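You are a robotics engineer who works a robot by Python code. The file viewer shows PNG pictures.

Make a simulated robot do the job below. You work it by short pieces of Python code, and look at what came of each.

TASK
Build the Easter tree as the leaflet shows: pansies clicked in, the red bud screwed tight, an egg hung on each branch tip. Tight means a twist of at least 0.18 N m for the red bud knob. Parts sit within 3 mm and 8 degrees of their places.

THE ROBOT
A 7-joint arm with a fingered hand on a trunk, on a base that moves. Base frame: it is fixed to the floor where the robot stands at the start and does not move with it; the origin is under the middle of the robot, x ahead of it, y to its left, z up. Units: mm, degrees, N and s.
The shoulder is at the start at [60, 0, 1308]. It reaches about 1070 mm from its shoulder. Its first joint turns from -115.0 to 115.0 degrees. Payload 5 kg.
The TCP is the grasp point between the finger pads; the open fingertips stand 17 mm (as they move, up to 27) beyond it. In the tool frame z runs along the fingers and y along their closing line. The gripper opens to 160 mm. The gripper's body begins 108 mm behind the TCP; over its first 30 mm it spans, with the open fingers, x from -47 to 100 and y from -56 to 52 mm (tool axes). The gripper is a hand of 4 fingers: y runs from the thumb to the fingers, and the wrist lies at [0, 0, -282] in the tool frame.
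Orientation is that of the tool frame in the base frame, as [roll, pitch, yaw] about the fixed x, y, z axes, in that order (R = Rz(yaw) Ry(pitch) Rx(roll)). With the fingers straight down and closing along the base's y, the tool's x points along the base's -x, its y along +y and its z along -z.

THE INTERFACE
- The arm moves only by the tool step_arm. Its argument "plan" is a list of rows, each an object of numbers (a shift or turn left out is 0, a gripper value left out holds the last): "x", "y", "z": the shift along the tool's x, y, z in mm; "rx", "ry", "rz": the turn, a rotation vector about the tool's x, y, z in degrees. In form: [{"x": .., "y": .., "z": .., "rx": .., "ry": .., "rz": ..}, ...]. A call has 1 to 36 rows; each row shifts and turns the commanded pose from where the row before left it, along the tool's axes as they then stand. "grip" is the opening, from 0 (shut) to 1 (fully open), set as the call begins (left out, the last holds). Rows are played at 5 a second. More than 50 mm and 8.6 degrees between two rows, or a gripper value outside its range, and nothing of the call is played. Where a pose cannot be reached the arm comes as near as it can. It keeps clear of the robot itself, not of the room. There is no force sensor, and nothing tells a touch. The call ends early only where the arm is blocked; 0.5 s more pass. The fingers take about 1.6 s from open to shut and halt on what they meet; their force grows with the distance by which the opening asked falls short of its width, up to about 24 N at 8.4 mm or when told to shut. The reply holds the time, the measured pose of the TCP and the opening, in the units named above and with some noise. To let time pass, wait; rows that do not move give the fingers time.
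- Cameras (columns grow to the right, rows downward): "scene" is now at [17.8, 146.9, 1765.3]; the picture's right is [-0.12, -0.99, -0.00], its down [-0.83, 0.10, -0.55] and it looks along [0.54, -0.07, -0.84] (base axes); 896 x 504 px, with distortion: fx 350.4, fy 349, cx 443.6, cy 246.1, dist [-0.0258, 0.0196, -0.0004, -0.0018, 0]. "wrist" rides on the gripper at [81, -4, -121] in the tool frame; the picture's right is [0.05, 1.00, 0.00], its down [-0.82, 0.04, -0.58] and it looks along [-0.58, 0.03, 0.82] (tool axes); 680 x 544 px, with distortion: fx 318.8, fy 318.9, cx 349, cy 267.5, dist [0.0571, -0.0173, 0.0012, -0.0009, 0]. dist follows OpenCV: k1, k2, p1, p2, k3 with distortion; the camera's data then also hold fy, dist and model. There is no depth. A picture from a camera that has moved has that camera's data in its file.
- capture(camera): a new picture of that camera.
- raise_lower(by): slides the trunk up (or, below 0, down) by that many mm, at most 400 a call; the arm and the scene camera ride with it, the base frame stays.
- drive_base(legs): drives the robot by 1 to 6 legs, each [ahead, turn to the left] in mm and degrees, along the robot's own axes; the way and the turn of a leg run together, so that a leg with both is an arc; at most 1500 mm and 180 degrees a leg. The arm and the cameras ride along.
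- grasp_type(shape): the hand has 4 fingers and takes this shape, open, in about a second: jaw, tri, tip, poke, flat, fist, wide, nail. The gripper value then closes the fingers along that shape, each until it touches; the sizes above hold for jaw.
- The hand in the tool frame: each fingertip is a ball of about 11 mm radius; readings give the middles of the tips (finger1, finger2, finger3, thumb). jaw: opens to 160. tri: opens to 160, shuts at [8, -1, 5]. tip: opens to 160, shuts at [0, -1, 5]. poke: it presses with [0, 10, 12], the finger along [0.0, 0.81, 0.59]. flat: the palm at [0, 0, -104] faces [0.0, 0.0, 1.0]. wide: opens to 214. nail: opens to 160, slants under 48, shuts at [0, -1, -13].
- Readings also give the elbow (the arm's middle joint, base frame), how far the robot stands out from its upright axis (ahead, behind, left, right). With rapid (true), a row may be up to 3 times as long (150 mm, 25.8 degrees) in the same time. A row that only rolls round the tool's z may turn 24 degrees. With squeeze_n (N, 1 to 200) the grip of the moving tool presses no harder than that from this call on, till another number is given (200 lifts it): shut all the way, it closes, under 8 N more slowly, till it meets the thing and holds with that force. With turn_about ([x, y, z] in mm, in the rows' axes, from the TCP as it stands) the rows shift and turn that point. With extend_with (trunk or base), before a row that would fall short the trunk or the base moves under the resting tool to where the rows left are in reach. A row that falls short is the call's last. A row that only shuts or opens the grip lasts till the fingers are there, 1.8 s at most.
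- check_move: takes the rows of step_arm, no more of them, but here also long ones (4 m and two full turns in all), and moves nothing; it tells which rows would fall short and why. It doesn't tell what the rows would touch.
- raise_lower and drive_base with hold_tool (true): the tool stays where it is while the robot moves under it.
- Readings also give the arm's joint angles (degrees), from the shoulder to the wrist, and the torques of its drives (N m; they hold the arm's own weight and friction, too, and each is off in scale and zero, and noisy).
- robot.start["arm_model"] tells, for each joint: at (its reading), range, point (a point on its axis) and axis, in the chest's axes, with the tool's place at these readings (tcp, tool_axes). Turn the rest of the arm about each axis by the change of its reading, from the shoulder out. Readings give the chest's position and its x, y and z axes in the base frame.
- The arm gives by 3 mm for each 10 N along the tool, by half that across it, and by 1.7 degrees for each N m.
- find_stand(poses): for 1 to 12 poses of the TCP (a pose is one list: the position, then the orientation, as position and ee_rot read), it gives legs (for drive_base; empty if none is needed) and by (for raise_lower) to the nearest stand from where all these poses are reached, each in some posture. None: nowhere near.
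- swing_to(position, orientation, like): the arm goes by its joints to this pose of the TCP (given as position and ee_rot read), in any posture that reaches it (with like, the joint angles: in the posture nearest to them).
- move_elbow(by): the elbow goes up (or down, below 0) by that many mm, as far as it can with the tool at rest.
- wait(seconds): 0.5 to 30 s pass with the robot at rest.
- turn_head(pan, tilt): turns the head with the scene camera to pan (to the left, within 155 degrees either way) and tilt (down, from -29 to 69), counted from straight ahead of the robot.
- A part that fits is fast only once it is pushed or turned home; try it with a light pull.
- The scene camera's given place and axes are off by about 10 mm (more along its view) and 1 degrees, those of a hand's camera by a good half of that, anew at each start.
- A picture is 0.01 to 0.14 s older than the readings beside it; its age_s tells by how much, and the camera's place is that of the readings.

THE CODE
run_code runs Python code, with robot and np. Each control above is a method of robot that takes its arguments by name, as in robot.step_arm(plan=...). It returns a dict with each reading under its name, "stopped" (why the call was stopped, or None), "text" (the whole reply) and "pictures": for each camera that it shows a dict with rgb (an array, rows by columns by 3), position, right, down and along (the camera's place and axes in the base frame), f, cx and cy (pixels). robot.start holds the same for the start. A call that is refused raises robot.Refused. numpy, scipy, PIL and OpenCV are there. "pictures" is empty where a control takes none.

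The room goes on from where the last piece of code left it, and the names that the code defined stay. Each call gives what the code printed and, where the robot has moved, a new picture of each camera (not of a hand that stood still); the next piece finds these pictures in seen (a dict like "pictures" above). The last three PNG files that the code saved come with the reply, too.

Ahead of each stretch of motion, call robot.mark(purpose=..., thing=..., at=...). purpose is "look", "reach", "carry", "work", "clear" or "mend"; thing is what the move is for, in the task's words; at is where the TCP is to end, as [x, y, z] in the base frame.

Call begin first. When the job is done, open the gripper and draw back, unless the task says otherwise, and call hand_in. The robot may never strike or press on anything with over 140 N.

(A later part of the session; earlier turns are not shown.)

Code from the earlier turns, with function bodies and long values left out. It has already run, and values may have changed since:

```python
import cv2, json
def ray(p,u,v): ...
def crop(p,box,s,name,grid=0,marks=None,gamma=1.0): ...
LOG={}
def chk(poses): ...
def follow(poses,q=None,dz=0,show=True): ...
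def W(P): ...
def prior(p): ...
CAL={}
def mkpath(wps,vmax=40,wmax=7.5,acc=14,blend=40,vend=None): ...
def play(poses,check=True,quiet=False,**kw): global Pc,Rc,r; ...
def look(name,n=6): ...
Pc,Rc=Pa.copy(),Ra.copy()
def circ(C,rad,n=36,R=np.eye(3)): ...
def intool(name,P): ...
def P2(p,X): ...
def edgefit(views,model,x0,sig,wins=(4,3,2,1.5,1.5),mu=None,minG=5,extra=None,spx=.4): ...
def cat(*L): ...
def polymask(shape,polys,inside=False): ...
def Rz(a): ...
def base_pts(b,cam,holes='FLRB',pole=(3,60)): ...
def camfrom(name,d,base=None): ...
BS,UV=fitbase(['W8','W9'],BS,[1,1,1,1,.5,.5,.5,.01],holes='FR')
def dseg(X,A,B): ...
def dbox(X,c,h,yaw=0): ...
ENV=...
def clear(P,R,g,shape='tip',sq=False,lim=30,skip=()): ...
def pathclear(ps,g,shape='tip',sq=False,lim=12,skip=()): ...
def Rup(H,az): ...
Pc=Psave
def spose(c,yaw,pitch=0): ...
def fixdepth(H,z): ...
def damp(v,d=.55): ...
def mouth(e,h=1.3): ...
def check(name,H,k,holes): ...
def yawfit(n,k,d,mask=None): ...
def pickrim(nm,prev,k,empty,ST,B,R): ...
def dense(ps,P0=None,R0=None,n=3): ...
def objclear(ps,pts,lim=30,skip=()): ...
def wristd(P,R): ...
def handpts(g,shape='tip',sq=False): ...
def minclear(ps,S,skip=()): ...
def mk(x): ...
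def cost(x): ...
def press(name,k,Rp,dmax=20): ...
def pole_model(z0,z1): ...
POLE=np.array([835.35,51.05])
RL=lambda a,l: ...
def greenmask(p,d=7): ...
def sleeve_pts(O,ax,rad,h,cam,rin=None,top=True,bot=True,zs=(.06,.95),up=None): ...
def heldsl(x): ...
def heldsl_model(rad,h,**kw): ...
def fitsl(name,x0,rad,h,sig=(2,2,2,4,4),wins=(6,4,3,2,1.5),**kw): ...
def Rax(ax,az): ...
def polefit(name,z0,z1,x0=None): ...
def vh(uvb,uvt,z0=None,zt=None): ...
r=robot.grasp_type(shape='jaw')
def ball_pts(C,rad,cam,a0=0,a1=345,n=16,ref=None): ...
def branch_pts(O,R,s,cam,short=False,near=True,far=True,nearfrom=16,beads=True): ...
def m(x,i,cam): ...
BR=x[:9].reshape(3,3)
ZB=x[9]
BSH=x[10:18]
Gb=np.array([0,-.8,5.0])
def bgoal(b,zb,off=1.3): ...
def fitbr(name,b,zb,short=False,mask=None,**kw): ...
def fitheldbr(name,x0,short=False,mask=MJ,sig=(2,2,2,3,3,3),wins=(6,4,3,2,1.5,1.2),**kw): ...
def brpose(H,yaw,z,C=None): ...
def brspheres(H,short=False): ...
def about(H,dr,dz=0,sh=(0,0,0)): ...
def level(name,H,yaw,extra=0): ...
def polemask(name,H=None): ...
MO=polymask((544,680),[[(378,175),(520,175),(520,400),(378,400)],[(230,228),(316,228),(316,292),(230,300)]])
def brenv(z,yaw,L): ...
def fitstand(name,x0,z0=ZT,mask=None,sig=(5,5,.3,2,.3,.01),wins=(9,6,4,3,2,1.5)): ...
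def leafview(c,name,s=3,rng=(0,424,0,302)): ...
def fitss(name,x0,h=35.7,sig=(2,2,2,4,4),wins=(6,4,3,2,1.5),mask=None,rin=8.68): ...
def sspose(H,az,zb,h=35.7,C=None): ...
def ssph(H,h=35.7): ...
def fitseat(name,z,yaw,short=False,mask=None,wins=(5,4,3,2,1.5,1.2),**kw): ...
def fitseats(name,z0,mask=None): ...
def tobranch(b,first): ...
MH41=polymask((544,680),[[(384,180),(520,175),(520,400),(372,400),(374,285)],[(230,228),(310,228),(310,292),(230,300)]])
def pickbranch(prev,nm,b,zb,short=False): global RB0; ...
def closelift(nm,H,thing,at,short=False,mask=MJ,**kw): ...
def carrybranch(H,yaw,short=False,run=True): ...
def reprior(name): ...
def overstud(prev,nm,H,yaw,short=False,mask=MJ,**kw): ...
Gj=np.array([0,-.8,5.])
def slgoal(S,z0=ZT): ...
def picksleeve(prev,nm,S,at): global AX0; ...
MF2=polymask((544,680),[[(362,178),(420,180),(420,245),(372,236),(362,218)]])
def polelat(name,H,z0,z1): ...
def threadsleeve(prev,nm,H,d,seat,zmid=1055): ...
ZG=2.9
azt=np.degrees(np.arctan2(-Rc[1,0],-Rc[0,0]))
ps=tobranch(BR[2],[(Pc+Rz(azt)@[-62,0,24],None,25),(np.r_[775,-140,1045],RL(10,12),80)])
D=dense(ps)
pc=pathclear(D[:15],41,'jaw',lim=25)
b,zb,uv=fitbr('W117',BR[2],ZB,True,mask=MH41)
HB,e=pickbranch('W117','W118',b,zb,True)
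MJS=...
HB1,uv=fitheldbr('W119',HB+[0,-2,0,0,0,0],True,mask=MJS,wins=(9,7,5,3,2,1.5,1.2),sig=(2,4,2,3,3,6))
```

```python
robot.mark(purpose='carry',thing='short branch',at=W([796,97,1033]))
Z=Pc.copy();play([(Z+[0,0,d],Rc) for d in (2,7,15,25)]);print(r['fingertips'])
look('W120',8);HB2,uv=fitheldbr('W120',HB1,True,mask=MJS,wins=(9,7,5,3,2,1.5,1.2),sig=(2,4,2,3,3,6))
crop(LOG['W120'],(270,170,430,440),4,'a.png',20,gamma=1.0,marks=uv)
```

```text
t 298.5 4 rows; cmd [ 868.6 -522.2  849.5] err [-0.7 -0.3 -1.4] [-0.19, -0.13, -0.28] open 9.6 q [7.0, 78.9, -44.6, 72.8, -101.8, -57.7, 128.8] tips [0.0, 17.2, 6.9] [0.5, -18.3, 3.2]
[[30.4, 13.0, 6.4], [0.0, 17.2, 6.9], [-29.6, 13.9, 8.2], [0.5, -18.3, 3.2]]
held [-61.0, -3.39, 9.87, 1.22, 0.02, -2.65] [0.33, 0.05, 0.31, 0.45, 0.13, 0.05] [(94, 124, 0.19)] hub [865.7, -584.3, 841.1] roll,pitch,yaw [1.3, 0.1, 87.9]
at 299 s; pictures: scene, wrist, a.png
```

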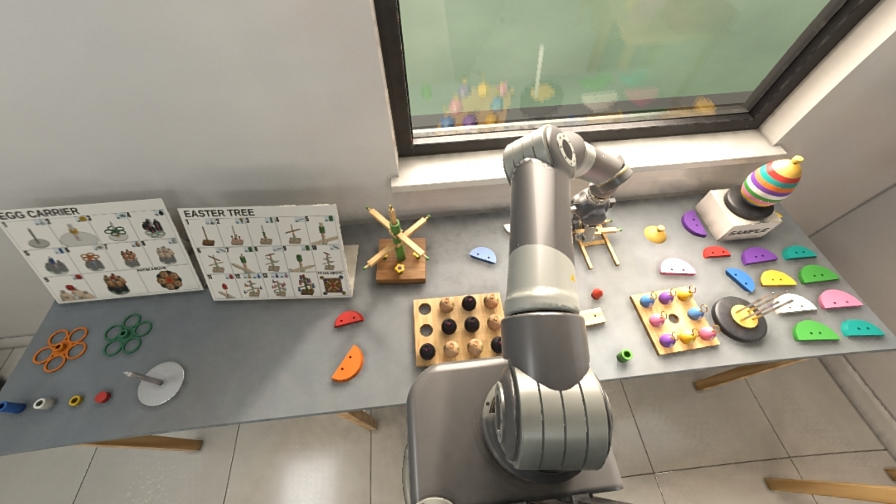

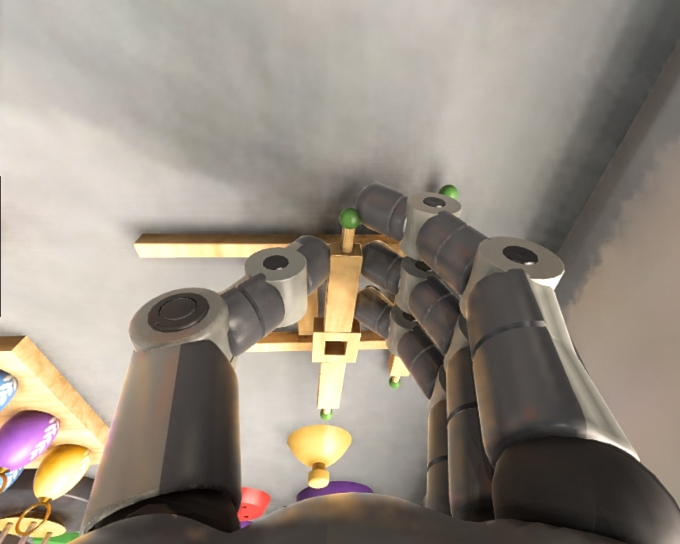

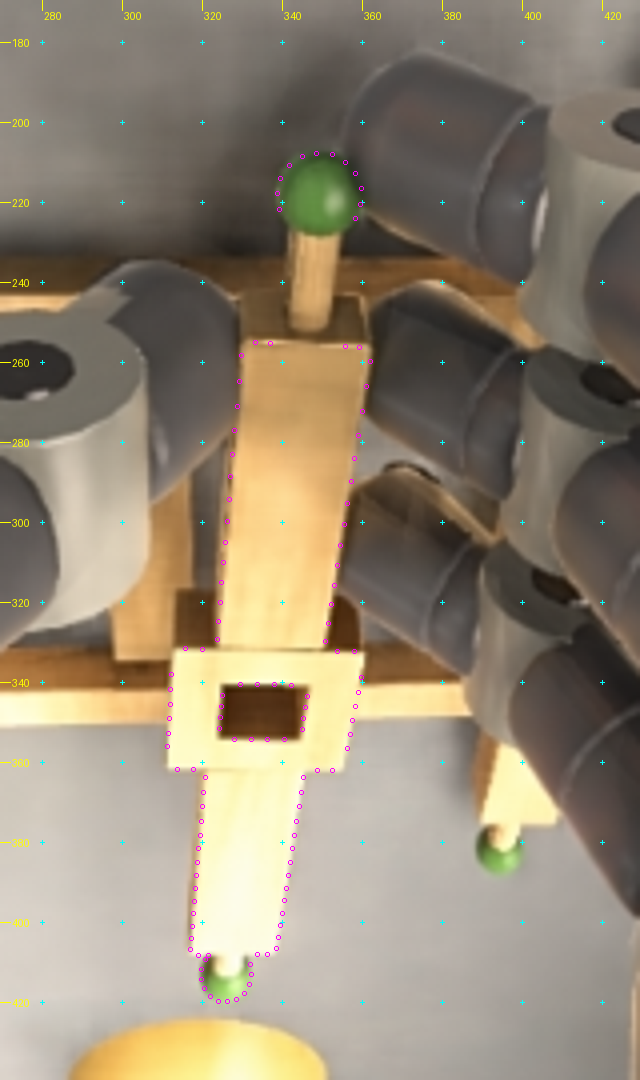

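```python
carrybranch(HB2,130.5,True)
look('W121',8);HB3,uv=fitheldbr('W121',HB2,True,mask=MJS,wins=(9,7,5,3,2,1.5,1.2),sig=(2,4,2,3,3,6))
crop(LOG['W121'],(270,170,430,440),3,'b.png',20,gamma=1.0,marks=uv)
assert np.abs(HB3[3:]-HB2[3:]).max()<3
HB4=overstud('W121','W122',HB3,130.4,True,mask=MJS)
```

```text
22 {'finger-pole': 31.7, 'f3-pole': 20.7} {'pole': 2.0} 473.3713090015509
t 303.2 22 rows; cmd [ 795.5   97.7 1119.8] err [ 1.4 -1.  -0. ] [0.27, -0.0, -0.08] open 9.6 q [-69.3, 40.0, -54.8, 104.3, -122.6, -61.4, 150.8] tips [-0.2, 15.7, 7.3] [0.5, -18.3, 3.2]
held [-61.53, -3.82, 9.75, 0.65, -0.25, -3.08] [0.4, 0.05, 0.36, 0.44, 0.14, 0.04] [(95, 124, 0.23)] hub [836.2, 49.2, 1111.9] roll,pitch,yaw [-0.7, -0.4, 129.9]
[ -1.2   1.7 -25.9] [-0.7  0.3  0.5]
t 304.6 6 rows; cmd [ 794.3   99.4 1094. ] err [ 1.8 -1.4  0.7] [0.24, -0.17, -0.06] open 9.6 q [-68.5, 42.5, -53.3, 104.4, -121.5, -59.3, 148.9] tips [-0.2, 15.7, 7.3] [0.5, -18.3, 3.2]
held [-61.19, -3.81, 9.5, 0.67, -0.37, -3.07] [0.39, 0.05, 0.35, 0.45, 0.15, 0.05] [(93, 124, 0.22)] hub [835.4, 51.2, 1087.4] roll,pitch,yaw [-0.0, -0.1, 130.5]
at 305 s; pictures: scene, wrist, b.png, a.png
```

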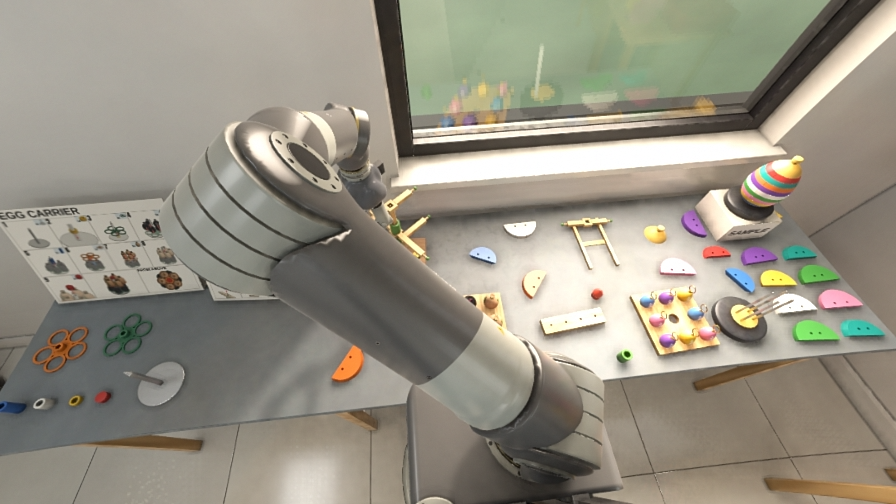

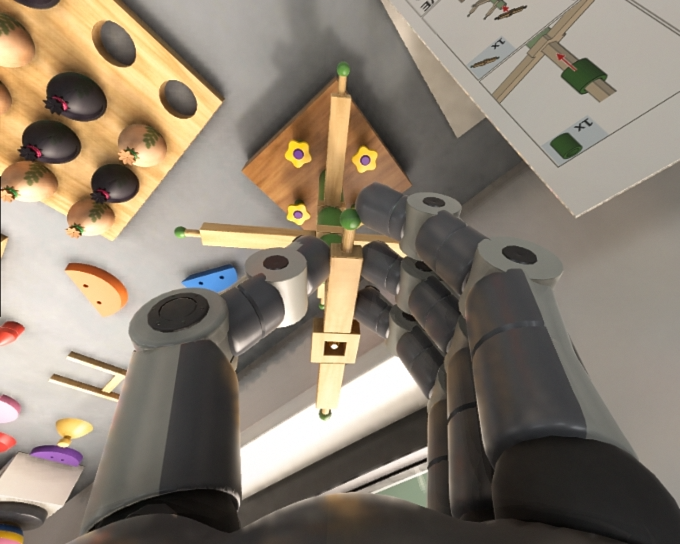

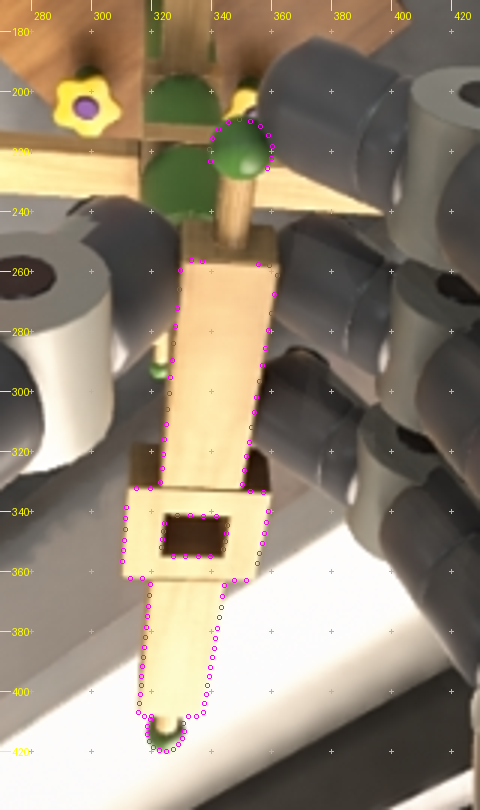

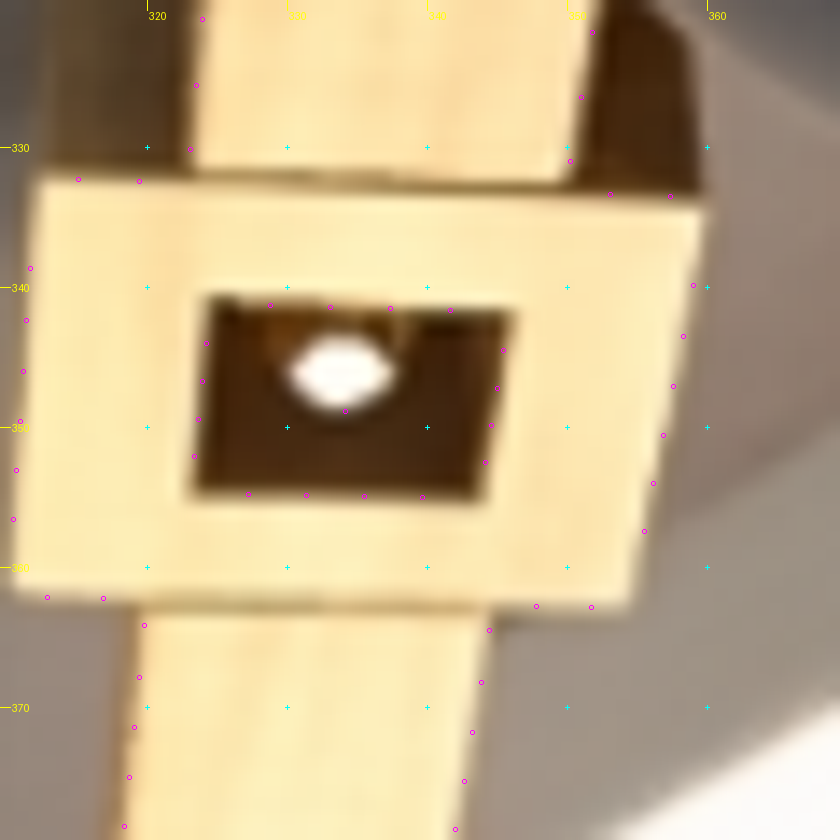

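```python
SEAT=[(929.1,130.4,False),(977.2,220.2,False)]
def locate2(name,mask,stud=None,wins=(6,4,3,2,1.5,1.2),base=True,seats=None):
    pri=prior(LOG[name]);q=dict(CAL[name]);q['mask']=mask;seats=SEAT if seats is None else seats
    def m(x,i,cam):
        c=camfrom(name,x[:6],pri);b=np.array(BS,float);b[4]+=x[6]
        L=[branch_pts(np.r_[POLE,z],Rz(y+x[7+k]),BSH,c,s,nearfrom=30) for k,(z,y,s) in enumerate(seats)];L=[(a[36:],t[36:]) for a,t in L]
        if base: L.append(base_pts(b,c,''))
        return cat(*L)+(c,)
    ex=None if stud is None else (lambda x:(P2(camfrom(name,x[:6],pri),np.array([[*POLE,1093.5]]))[0]-stud)/.6)
    x,sd,UV,st=edgefit([q],m,np.zeros(7+len(seats)),[1.2]*3+[.2]*3+[.4]+[.5]*len(seats),wins=wins,minG=5,extra=ex)
    CAL[name]=camfrom(name,x[:6],pri);print('cam',np.round(x,2).tolist(),np.round(sd[:6],2).tolist(),st);return UV[0]
MK=polymask((544,680),[[(336,205),(358,205),(362,180),(470,180),(680,300),(680,544),(0,544),(100,300),(245,245),(292,236),(320,232),(330,240)]])
for stud in (None,np.array([333.8,346.2])):
    uv=locate2('W122',MK,stud);P,R=CAL['W122']['tool'];hub=P+R@HB4[:3];print(hub,(hub-np.r_[POLE,0])@Rz(130.5),P2(CAL['W122'],np.array([[*POLE,1093.5]])))
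crop(CAL['W122'],(160,50,440,300),4,'a.png',20,marks=uv)
```

```text
cam [0.21, 1.47, 0.84, -0.26, -0.05, -0.07, 0.57, -0.2, -0.14] [0.31, 0.26, 0.29, 0.06, 0.09, 0.07] [(147, 296, 0.16)]
[ 835.5   52.6 1088.5] [   1.1   -1.2 1088.5] [[332.3 348.4]]
cam [0.16, 1.15, 1.15, -0.17, -0.06, -0.06, 0.59, -0.17, -0.03] [0.25, 0.23, 0.24, 0.05, 0.07, 0.07] [(147, 296, 0.18)]
[ 835.5   52.3 1088.8] [   0.9   -0.9 1088.8] [[332.7 347.9]]
at 305 s; pictures: a.png
```

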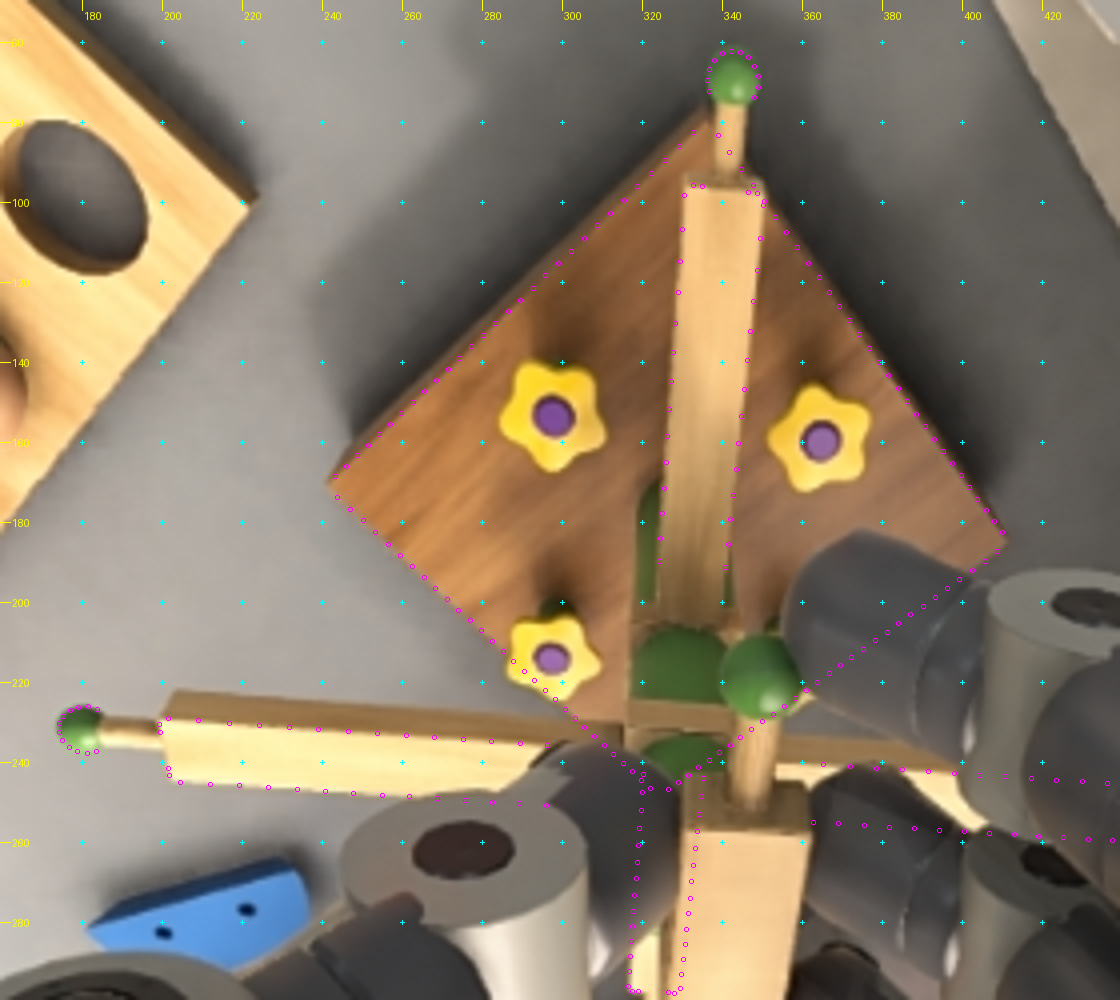

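```python
MK2=polymask((544,680),[[(334,112),(368,112),(372,180),(470,180),(680,300),(680,544),(0,544),(100,300),(245,245),(292,236),(320,232),(322,168),(334,165)]])
for n,seats,hubt,yaw,stud in(('W109',SEAT[:1],[-62.69,-.31,10.0],220.5,(339.8,352.2)),('W92',[],[-62.53,-.48,10.6],130.5,(338.0,348.5)),('W122',SEAT,HB4[:3],130.5,(333.8,346.2))):
    if seats: locate2(n,MK2 if n!='W122' else MK,None,seats=seats)
    P,R=CAL[n]['tool'];hub=P+R@hubt;o,dd=ray(CAL[n],*stud);X=Rz(yaw)[:,0];s=((np.r_[POLE,0]-o)@X)/(dd@X);Q=o+dd*s
    print(n,'hub off',np.round((hub-np.r_[POLE,0])@Rz(yaw),2).tolist(),'stud',np.round((Q-np.r_[POLE,0])@Rz(yaw),2).tolist())
```

```text
cam [0.12, -0.29, -0.11, 0.04, 0.05, -0.05, 0.39, 0.06] [0.61, 0.53, 0.4, 0.14, 0.11, 0.08] [(111, 208, 0.14)]
W109 hub off [0.54, -0.08, 1085.5] stud [0.0, 0.06, 1092.78]
W92 hub off [1.42, -1.45, 1087.75] stud [-0.0, -0.42, 1092.31]
cam [0.21, 1.47, 0.84, -0.26, -0.05, -0.07, 0.57, -0.2, -0.14] [0.31, 0.26, 0.29, 0.06, 0.09, 0.07] [(147, 296, 0.16)]
W122 hub off [1.09, -1.15, 1088.51] stud [-0.0, -0.96, 1091.82]
at 305 s; pictures: none, as the robot has not moved
```

```python
Z=Pc.copy();sh=Rz(130.5)@[-.3,.1,0];play([(Z+sh-[0,0,d],Rc) for d in (1.5,4,7,11,16,22,28,33)])
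def polemask(name):
    c=CAL[name];X=np.array([np.r_[POLE,z]+Rz(40.5)@[a*7.5,b*7.5,0] for z in(c['tool'][0][2]-4,1078) for a in(1,-1) for b in(1,-1)]+list(circ(np.r_[POLE,1095],4.5,8)))
    X=X[(X-c['position'])@c['along']>30];uv=P2(c,X);return polymask((544,680),[cv2.convexHull(uv.astype(np.float32))[:,0].round()])
look('W123',8);HB5,uv=fitheldbr('W123',HB4,True,mask=MJS&polemask('W123'),wins=(8,6,4,3,2,1.5,1.2))
crop(LOG['W123'],(290,190,390,440),4,'a.png',10,marks=uv)
```

```text
t 306.5 8 rows; cmd [ 794.5   99.1 1061. ] err [ 2.4 -1.  -2.5] [0.25, -0.03, -0.06] open 9.1 q [-66.9, 45.5, -50.9, 105.1, -119.2, -55.8, 145.6] tips [-0.2, 15.7, 7.3] [0.5, -18.3, 3.2]
held [-60.89, -3.54, 9.25, -0.2, -0.16, -2.83] [0.37, 0.06, 0.36, 0.54, 0.19, 0.05] [(57, 124, 0.22)] hub [835.8, 51.4, 1053.4] roll,pitch,yaw [-0.9, 0.1, 130.7]
at 307 s; pictures: scene, wrist, a.png
```

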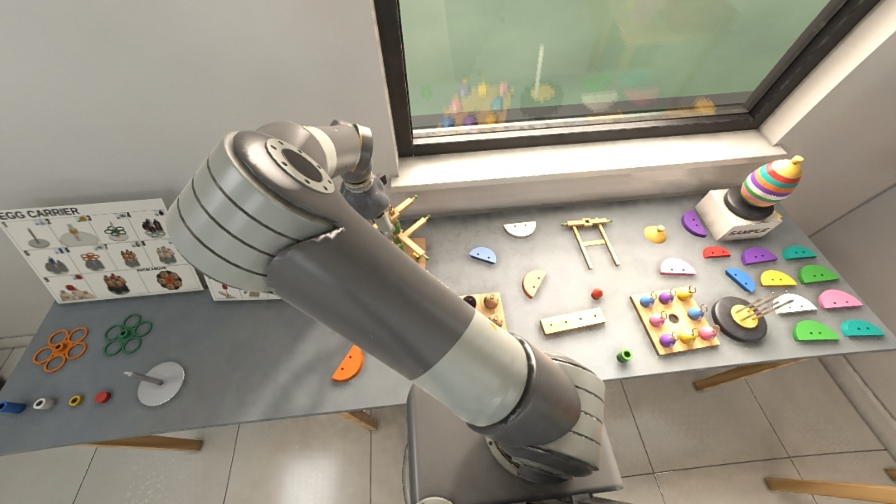

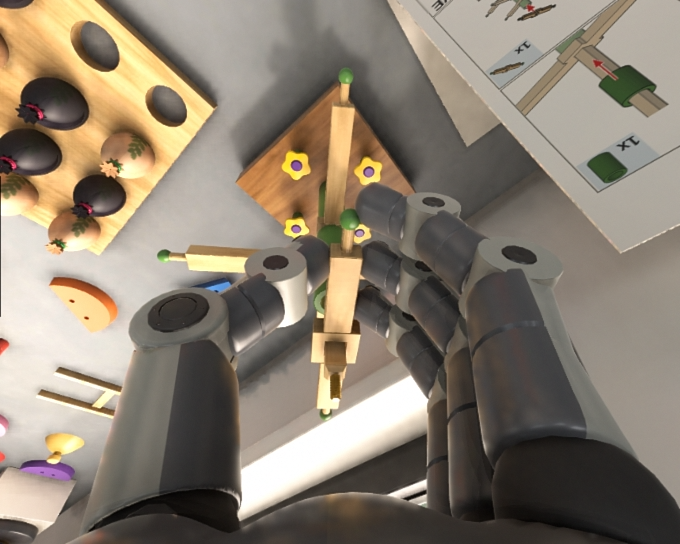

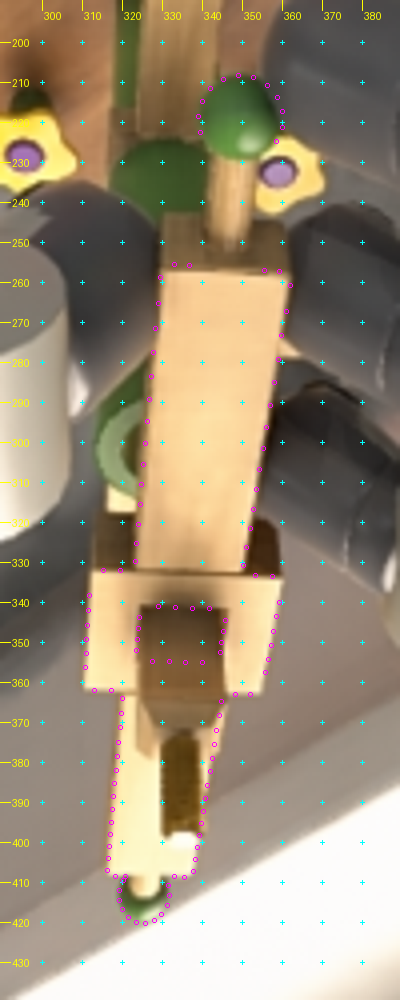

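```python
Z=Pc.copy();ps=mkpath([(Z-[0,0,28],Rc)],vmax=10,acc=5,vend=2.5);play(ps)
look('W124',6);HB6,uv=fitheldbr('W124',HB5,True,mask=MJS&polemask('W124'),wins=(6,4,3,2,1.5,1.2))
P,R=CAL['W124']['tool'];assert (P+R@HB6[:3])[2]<1029
robot.mark(purpose='clear',thing='short branch',at=W(Pc+[-20,15,40]))
play([(Pc,Rc)],grip=41/160,squeeze_n=12)
look('W125',8);x,uv=fitseat('W125',1025.2,130.5,True,mask=MO&polemask('W125'))
crop(LOG['W125'],(270,170,420,470),3,'a.png',20,marks=uv)
ENV['b3']=brenv(1025.2,130.5,86);ENV.pop('rack');ENV['rack']=lambda X:np.minimum(dbox(X,[843,-584,805],[95,50,5],1.8),dbox(X,[920.5,-582.2,815.6],[14,91,6],1.8))
Rs_=RL(5,16);Pg=np.array([468,-539,827])-Rs_@Gj;Ph=Pg+[-8,0,42]
w=[(Pc+[-8,6,34],None,14),(np.r_[725,40,1075],RL(-35,5),60),(np.r_[640,-300,975],RL(0,12),120),(np.r_[475,-520,915],Rs_,40),(Ph,Rs_)]
ps=mkpath(w,vmax=45,wmax=8,acc=12,vend=7);D=dense(ps)
pc=pathclear(D,41,'jaw',lim=30);print(len(ps),pc,min(wristd(*a) for a in D),clear(Pg,Rs_,41,'jaw'),chk(ps));follow(ps[3::4]+ps[-1:])
```

```text
t 308.1 6 rows; cmd [ 794.5   99.1 1033. ] err [ 1.1 -0.4 -1.4] [0.25, -0.03, -0.06] open 9.1 q [-65.5, 47.9, -48.8, 105.4, -117.1, -52.9, 142.7] tips [-0.2, 15.7, 7.3] [0.5, -18.3, 3.2]
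held [-60.56, -3.45, 9.39, -0.32, -0.86, -2.57] [0.43, 0.06, 0.39, 0.56, 0.27, 0.07] [(50, 124, 0.22)] hub [835.1, 51.9, 1025.1] roll,pitch,yaw [-1.0, -0.6, 131.0]
t 309.5 1 rows; cmd [ 794.5   99.1 1033. ] err [ 1.3 -0.6 -1.1] [0.24, -0.17, -0.06] open 40.2 q [-65.5, 47.9, -48.8, 105.4, -117.1, -52.9, 142.7] tips [-0.9, 30.8, 6.6] [0.2, -33.0, 4.5]
seat [835.48, 51.71, 1024.51, -0.04, -0.07, 130.7] [0.22, 0.2, 0.26, 0.37, 0.2, 0.05] [(74, 124, 0.27)]
23 {'thumb-b3': 12.2, 'finger-b3': 12.7, 'f1-b3': 11.6, 'f3-pole': 25.3, 'f3-b3': 14.3} 306.04251340366625 {'thumb-table': 14.0, 'thumb-eggs': 11.8, 'finger-table': 16.8, 'f1-table': 8.5, 'f3-table': 25.1} every row is in reach
[ 741.7   55.7 1072. ] [ -73.1   37.8  -54.8  118.1 -123.6  -48.6  132.7] 0.0 [ 408.9   72.2 1600.1]
[ 688.  -107.9 1031.5] [ -51.3   26.3  -45.7  139.3 -119.3  -24.5   75. ] 0.0 [ 449.4  -26.8 1642.9]
[ 639.6 -272.7  983.3] [ -3.6  28.5 -27.9 145.6 -79.2 -21.7 -14.6] 0.0 [ 521.1 -166.7 1631.8]
[ 549.5 -420.6  942.1] [ 19.5  43.6 -38.7 140.5 -71.4 -44.6 -45.2] 0.0 [ 570.  -281.5 1567.3]
[ 470.2 -525.3  901.9] [ 38.4  56.1 -40.8 127.8 -73.8 -56.8 -52.3] 0.0 [ 554.8 -391.8 1499.5]
[ 458.6 -538.5  873.8] [ 41.8  60.6 -39.1 124.3 -71.5 -57.4 -54.7] 0.0 [ 552.1 -415.3 1471.5]
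at 310 s; pictures: scene, wrist, a.png
```

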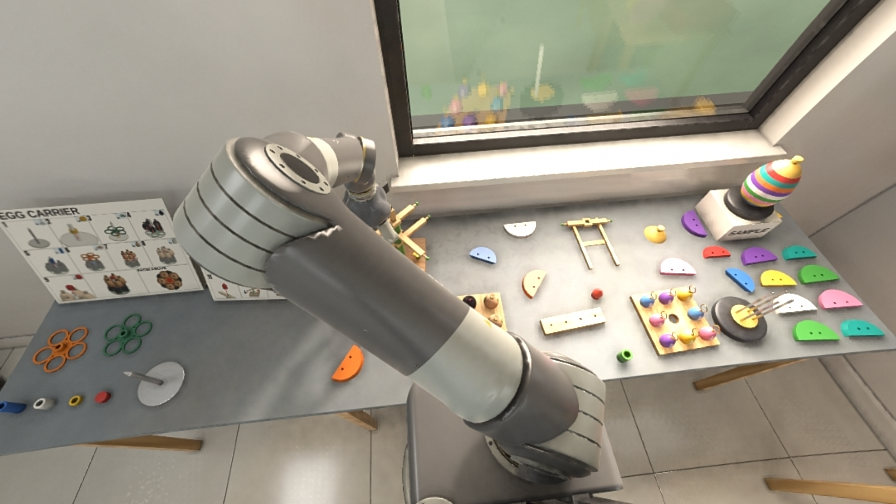

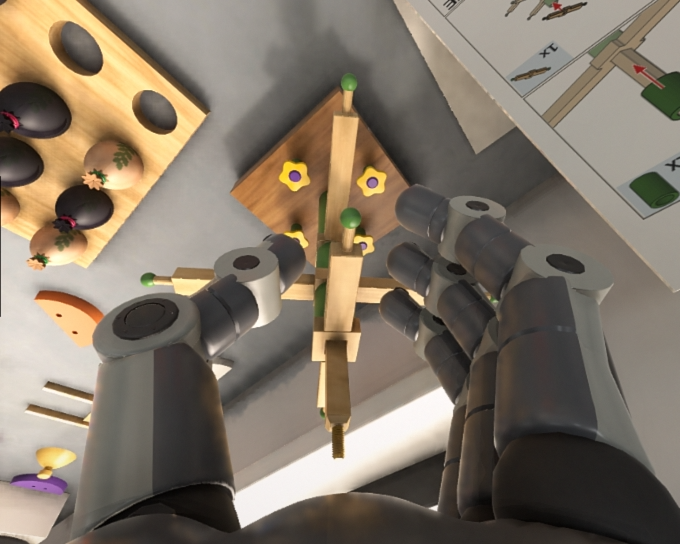

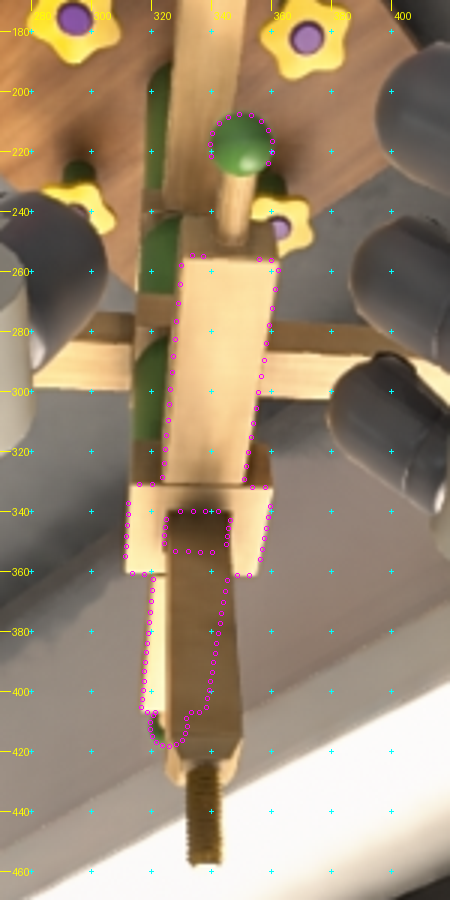

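```python
w=[(Pc+[-8,6,34],None,14),(np.r_[735,35,1075],RL(-38,4),60),(np.r_[700,-330,985],RL(-10,8),150),(np.r_[480,-530,915],Rs_,40),(Ph,Rs_)]
ps=mkpath(w,vmax=45,wmax=8,acc=12,vend=7);D=dense(ps)
pc=pathclear(D,41,'jaw',lim=30);print(len(ps),pc,min(wristd(*a) for a in D));assert min(pc.values())>10
robot.mark(purpose='reach',thing='short sleeve',at=W(Pg))
play(ps)
look('W126',8);c=CAL['W126'];SC,uv=fitstand('W126',np.r_[468,-539,13.55,35.7,8.68,0],sig=(5,5,.1,1,.2,.01),wins=(12,9,6,4,3,2,1.5))
crop(c,(290,120,410,260),6,'a.png',10,gamma=.8,marks=uv)
```

```text
24 {'thumb-b3': 12.2, 'finger-b3': 12.7, 'f1-b3': 11.6, 'f3-pole': 16.9, 'f3-b3': 14.3} 364.639321096822
t 314.7 24 rows; cmd [ 458.6 -538.5  873.8] err [-0.9 -1.5 -0.1] [0.1, 0.01, -0.17] open 40.4 q [48.4, 56.5, -32.3, 124.2, -77.5, -49.4, -57.0] tips [-0.9, 30.8, 6.6] [0.2, -33.0, 4.5]
sleeve [467.34, -538.43, 13.75, 35.85, 8.82, 0.0] [0.13, 0.04, 0.04, 0.15, 0.06, 0.01] [(88, 88, 0.16)]
at 315 s; pictures: scene, wrist, a.png
```

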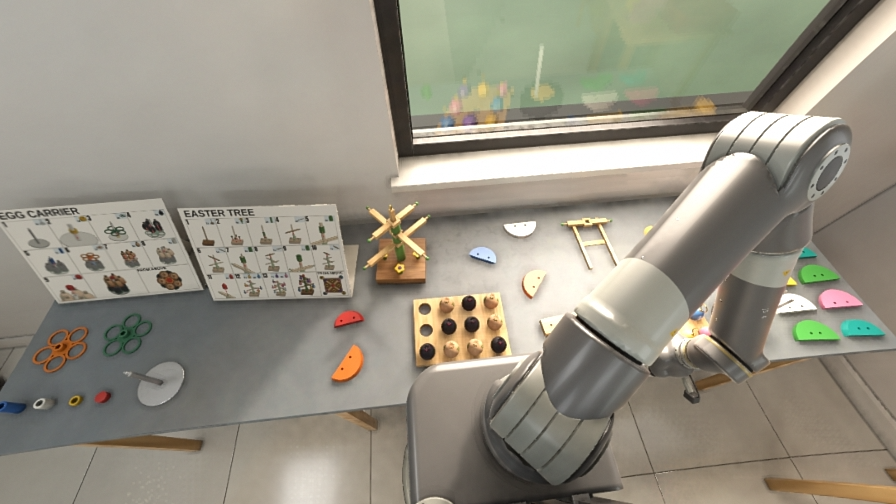

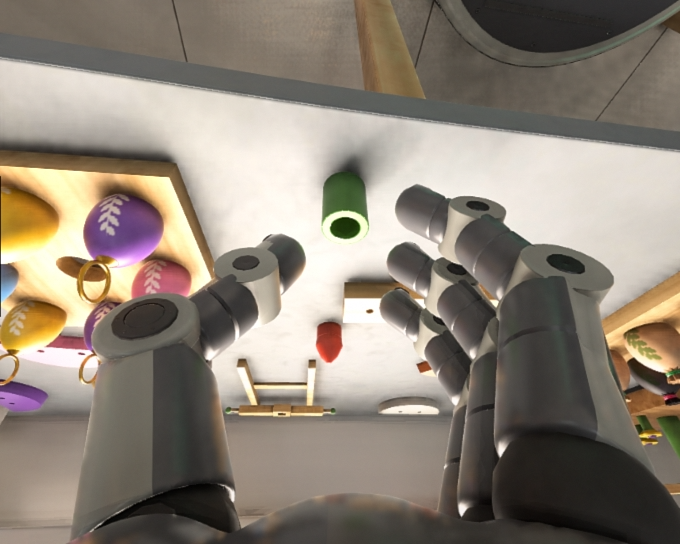

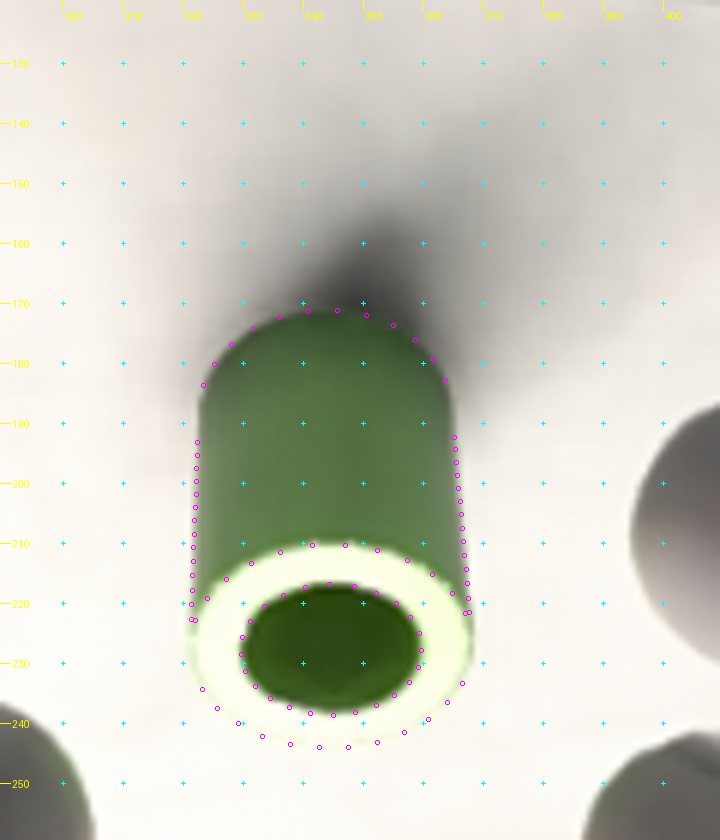

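```python
Gj=np.array([0,.8,5.])
_fitss=fitss
def fitss(name,x0,mask=None,**kw):
    import io,contextlib;best=None
    for dy,t in((0,0),(2,2),(-2,-2)):
        s=io.StringIO()
        with contextlib.redirect_stdout(s): x,uv=_fitss(name,np.array(x0)+[0,dy,0,t,0],mask=mask,**kw)
        n,_,e=eval(s.getvalue().split('[(')[1].split(')]')[0])
        if best is None or e/n<best[0]: best=(e/n,x,uv,s.getvalue())
    print(best[3],end='');return best[1],best[2]
HS1=picksleeve('W126','W127',SC,[*POLE,1062])
```

```text
t 316.5 7 rows; cmd [ 466.3 -538.   831.8] err [-1.5 -1.7 -1.3] [-0.09, -0.11, -0.23] open 40.4 q [49.7, 62.4, -28.9, 121.1, -71.9, -48.0, -61.1] tips [-0.9, 30.8, 6.6] [0.2, -33.0, 4.5]
sleeve [467.47, -539.04, 13.77, 35.78, 8.84, 0.48] [0.38, 0.07, 0.04, 0.14, 0.05, 0.39] [(88, 88, 0.17)]
off [-0.4 -1.1 -0.6]
[-2.8  0.1 -3.7  0.   0. ]
t 318.0 1 rows; cmd [ 466.3 -538.   831.8] err [-1.5 -1.6 -1.1] [-0.09, -0.11, -0.23] open 24.1 q [49.7, 62.3, -28.9, 121.1, -72.0, -48.0, -61.1] tips [0.2, 22.8, 5.7] [-0.1, -22.9, 3.3]
[[30.7, 18.8, 5.7], [0.2, 22.8, 5.7], [-29.8, 20.0, 5.6], [-0.1, -22.9, 3.3]]
t 319.5 5 rows; cmd [ 466.3 -538.   856.8] err [-0.3 -1.6  0.1] [-0.09, -0.11, -0.23] open 23.3 q [48.6, 58.6, -30.6, 123.2, -75.2, -48.4, -58.6] tips [0.0, 22.9, 7.0] [-0.1, -22.9, 3.3]
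[[30.1, 17.8, 4.7], [0.0, 22.9, 7.0], [-29.9, 19.3, 4.9], [-0.1, -22.9, 3.3]]
held [-1.92, 1.78, -4.51, 2.59, -0.28] [0.23, 0.06, 0.34, 0.25, 0.23] [(48, 88, 0.17)] lean [-0.4, 2.5] bottom [467.0, -538.7, 826.3]
at 319 s; pictures: scene, wrist, a.png
```

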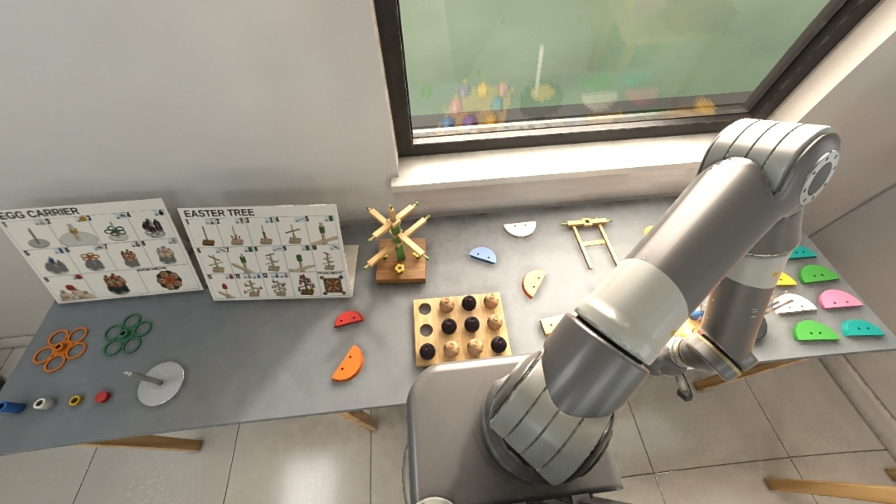

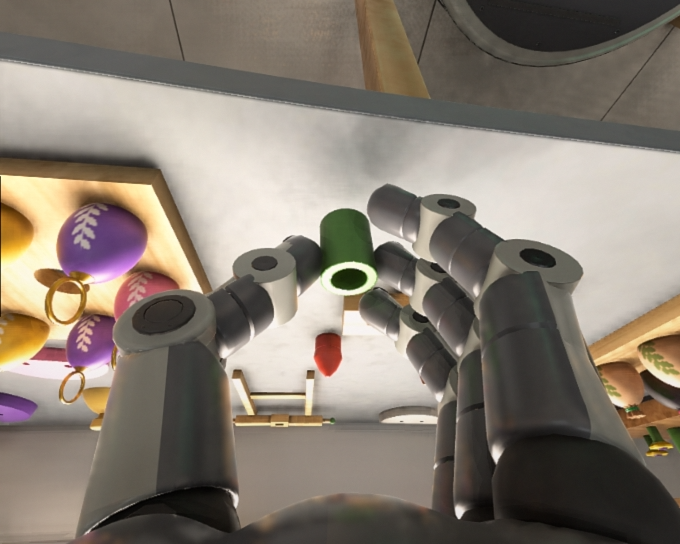

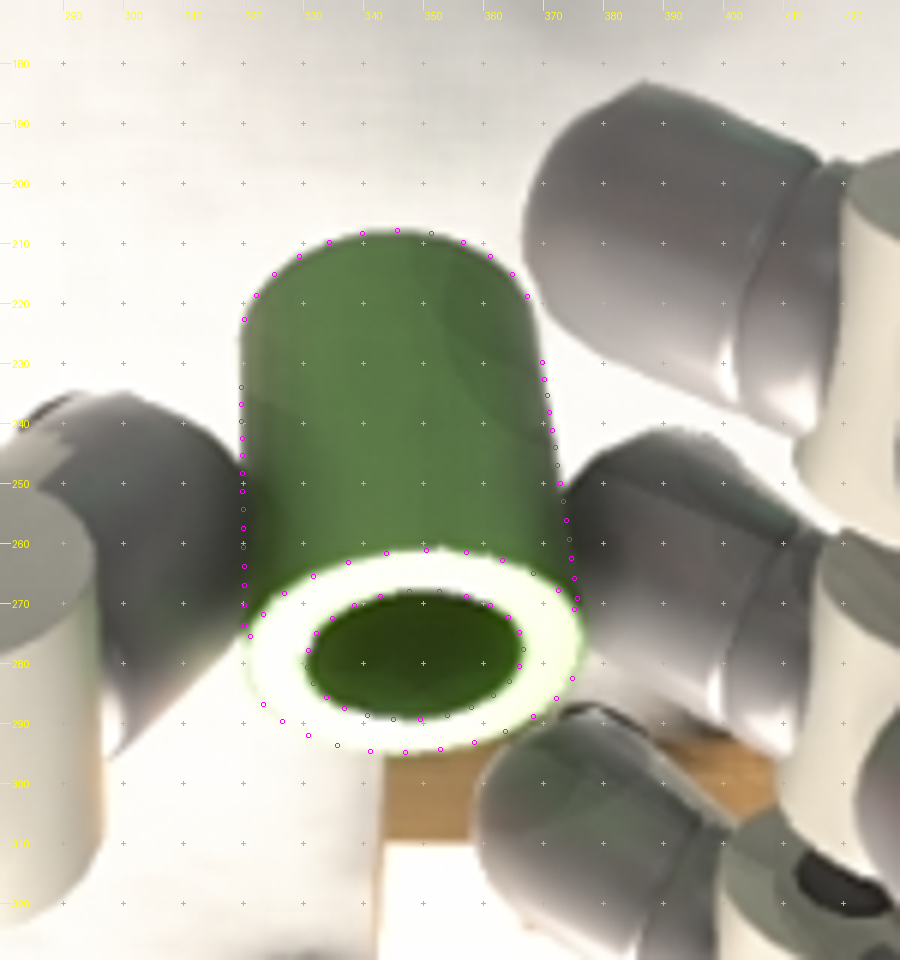

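```python
Ph,Rh=sspose(HS1,40.5,1094+9)
w=[(Pc+[25,5,70],None,50),(np.r_[700,-400,1035],sspose(HS1,28,0)[1],130),(np.r_[795,-70,1155],Rh,70),(Ph+[-6,-22,12],Rh,15),(Ph,Rh)]
ps=mkpath(w,vmax=45,wmax=7,acc=12,vend=6);D=dense(ps);pc=pathclear(D,20,'jaw',lim=35);print(len(ps),pc,objclear(D,ssph(HS1)),min(wristd(*a) for a in D))
dn=[(Ph-[0,0,d],Rh) for d in np.linspace(0,1103-1031.2,8)];print(pathclear(dn,26,'jaw',lim=25))
assert min(pc.values())>12
play(ps)
look('W128',8);HS2,uv=fitss('W128',HS1,mask=MF2)
d,uv2=polelat('W128',HS2,1040,1072)
c=CAL['W128'];crop(c,(290,120,410,310),6,'a.png',10,gamma=.8,marks=np.vstack([uv,uv2,P2(c,np.array([[*POLE,z] for z in(1079,1092.4)]))]))
```

```text
24 {'thumb-eggs': 28.1, 'finger-pole': 29.6, 'thumb-pole': 28.1, 'f1-pole': 32.2} {'table': 25.6, 'pole': 6.0} 396.42480330164904
{'thumb-pole': 7.0, 'finger-pole': 4.9, 'f1-pole': 17.3, 'f3-pole': 18.8, 'thumb-b3': 11.7, 'f1-b3': 11.3, 'finger-b3': 16.0}
t 324.8 24 rows; cmd [ 835.4   49.6 1133.7] err [-1.3 -1.6  0.1] [-0.1, 0.33, -0.14] open 23.3 q [-46.7, 26.7, -34.1, 111.2, -131.8, -42.2, 66.7] tips [-0.5, 21.8, 5.7] [-0.3, -24.4, 3.0]
held [-2.05, 1.06, -4.88, 1.48, -0.21] [0.21, 0.05, 0.29, 0.26, 0.21] [(58, 88, 0.28)] lean [0.7, -0.9] bottom [835.4, 49.9, 1103.1]
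pole shift [1.13, 11.65] [(26, 30, 0.33)] pole - sleeve [-0.49, 2.18, 0.0]
at 325 s; pictures: scene, wrist, a.png
```

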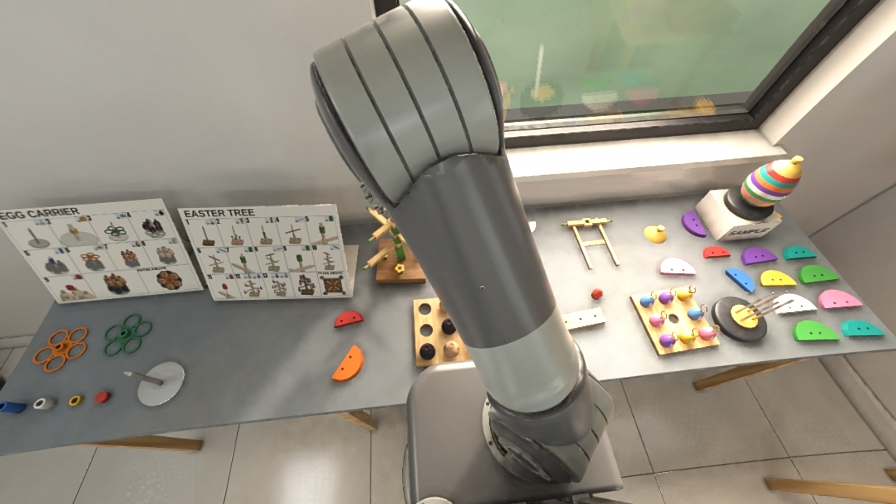

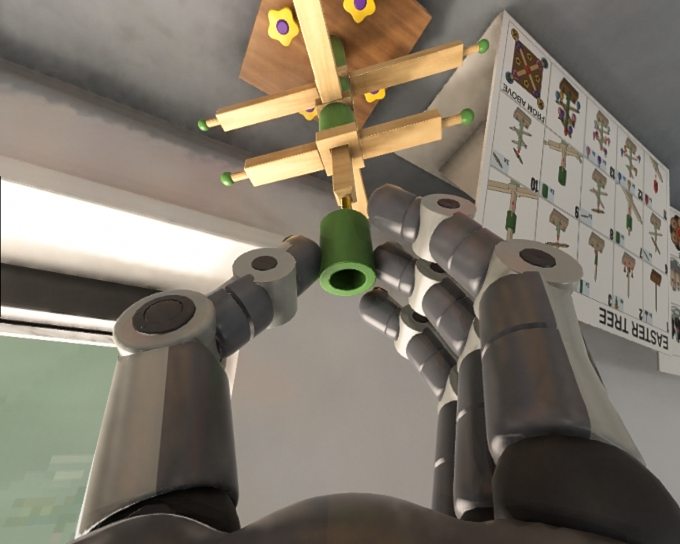

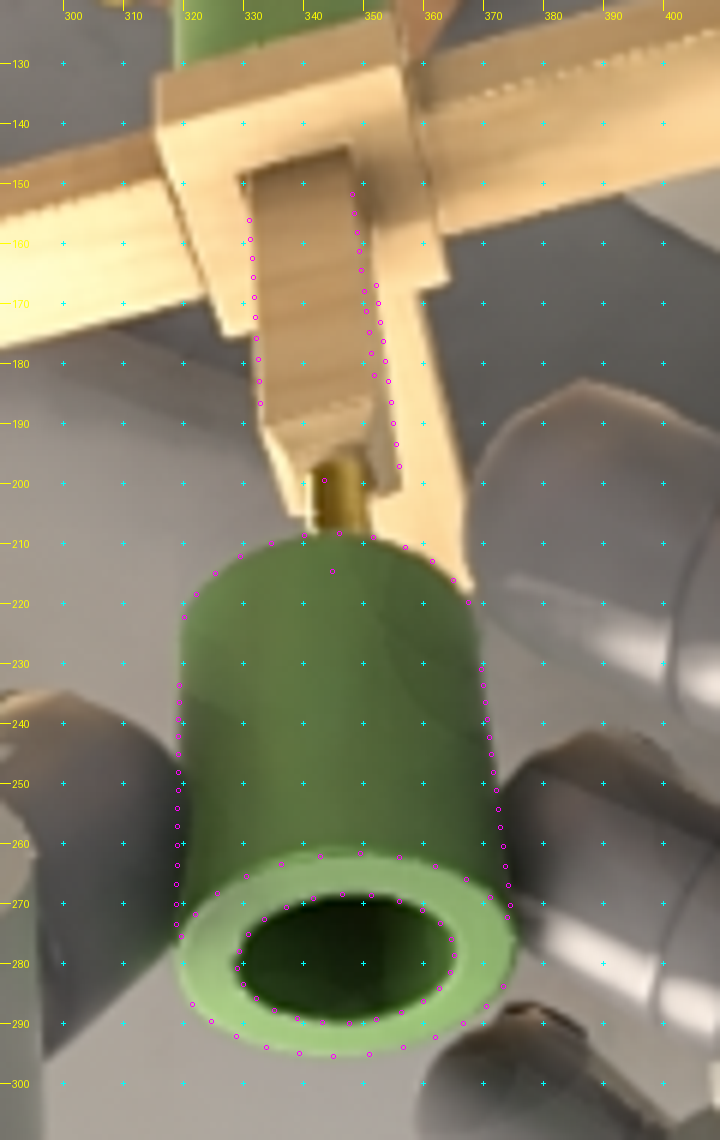

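```python
threadsleeve('W128','W129',HS2,d*1.15,1031.2,zmid=1060)
ENV['stack']=lambda X:dseg(X,[*POLE,835],[*POLE,1054])-13.5
b4=np.array([920.5,-582.2,91.5])
for dg,ln in((0,2),(0,5),(60.3,2)):
    Rg=RL(b4[2]-180,ln);Pg=np.r_[b4[:2],ZB]+Rz(b4[2])@[dg,0,ZG]-Rg@Gb
    print(dg,ln,wristd(Pg,Rg),clear(Pg,Rg,40,'jaw',skip=('rack','table'),lim=40),chk([(np.r_[780,-150,1090],RL(0,10)),(Pg+[0,30,60],Rg),(Pg,Rg)]))
```

```text
t 326.4 7 rows; cmd [ 835.    51.3 1090.6] err [ 0.6 -1.   0.2] [-0.1, 0.33, -0.14] open 23.3 q [-44.0, 30.6, -30.7, 112.4, -127.7, -37.1, 60.3] tips [-0.5, 21.8, 5.7] [-0.3, -24.4, 3.0]
held [-2.23, 0.89, -5.19, 0.45, 2.95] [0.35, 0.07, 0.53, 0.32, 0.4] [(27, 88, 0.23)] lean [4.0, -0.5] bottom [833.3, 51.1, 1060.6]
t 327.8 6 rows; cmd [ 835.    51.3 1062.1] err [ 0.  -0.3  0.6] [-0.1, 0.33, -0.14] open 23.3 q [-41.9, 33.3, -28.0, 112.8, -124.7, -33.7, 55.7] tips [-0.5, 21.8, 5.7] [0.2, -23.0, 3.3]
held [-0.44, 1.0, -6.97, 0.46, 0.84] [0.34, 0.07, 0.49, 0.32, 0.41] [(26, 88, 0.33)] lean [2.0, -1.4] bottom [832.3, 51.2, 1034.0]
t 329.1 1 rows; cmd [ 835.    51.3 1062.1] err [ 0.2 -0.2  0.2] [0.12, 0.31, -0.09] open 40.4 q [-41.9, 33.3, -28.0, 112.8, -124.7, -33.7, 55.6] tips [-0.1, 31.4, 6.1] [0.3, -33.3, 4.0]
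sleeve on pole [834.11, 51.48, 1032.31] [0.21, 0.13, 0.25] [(52, 64, 0.44)]
0 2 756.8501455756121 {'finger-sill': 37.5, 'f1-sill': 38.6, 'f3-sill': 36.5, 'body-sill': 34.6} every row is in reach
0 5 748.7945785747758 {'finger-sill': 37.8, 'f1-sill': 39.2, 'f3-sill': 36.1, 'body-sill': 34.6} every row is in reach
60.3 2 724.7336935724503 {'finger-sill': 39.1, 'f3-sill': 38.0, 'body-sill': 36.1} every row is in reach
at 329 s; pictures: scene, wrist, a.png, b.png
```

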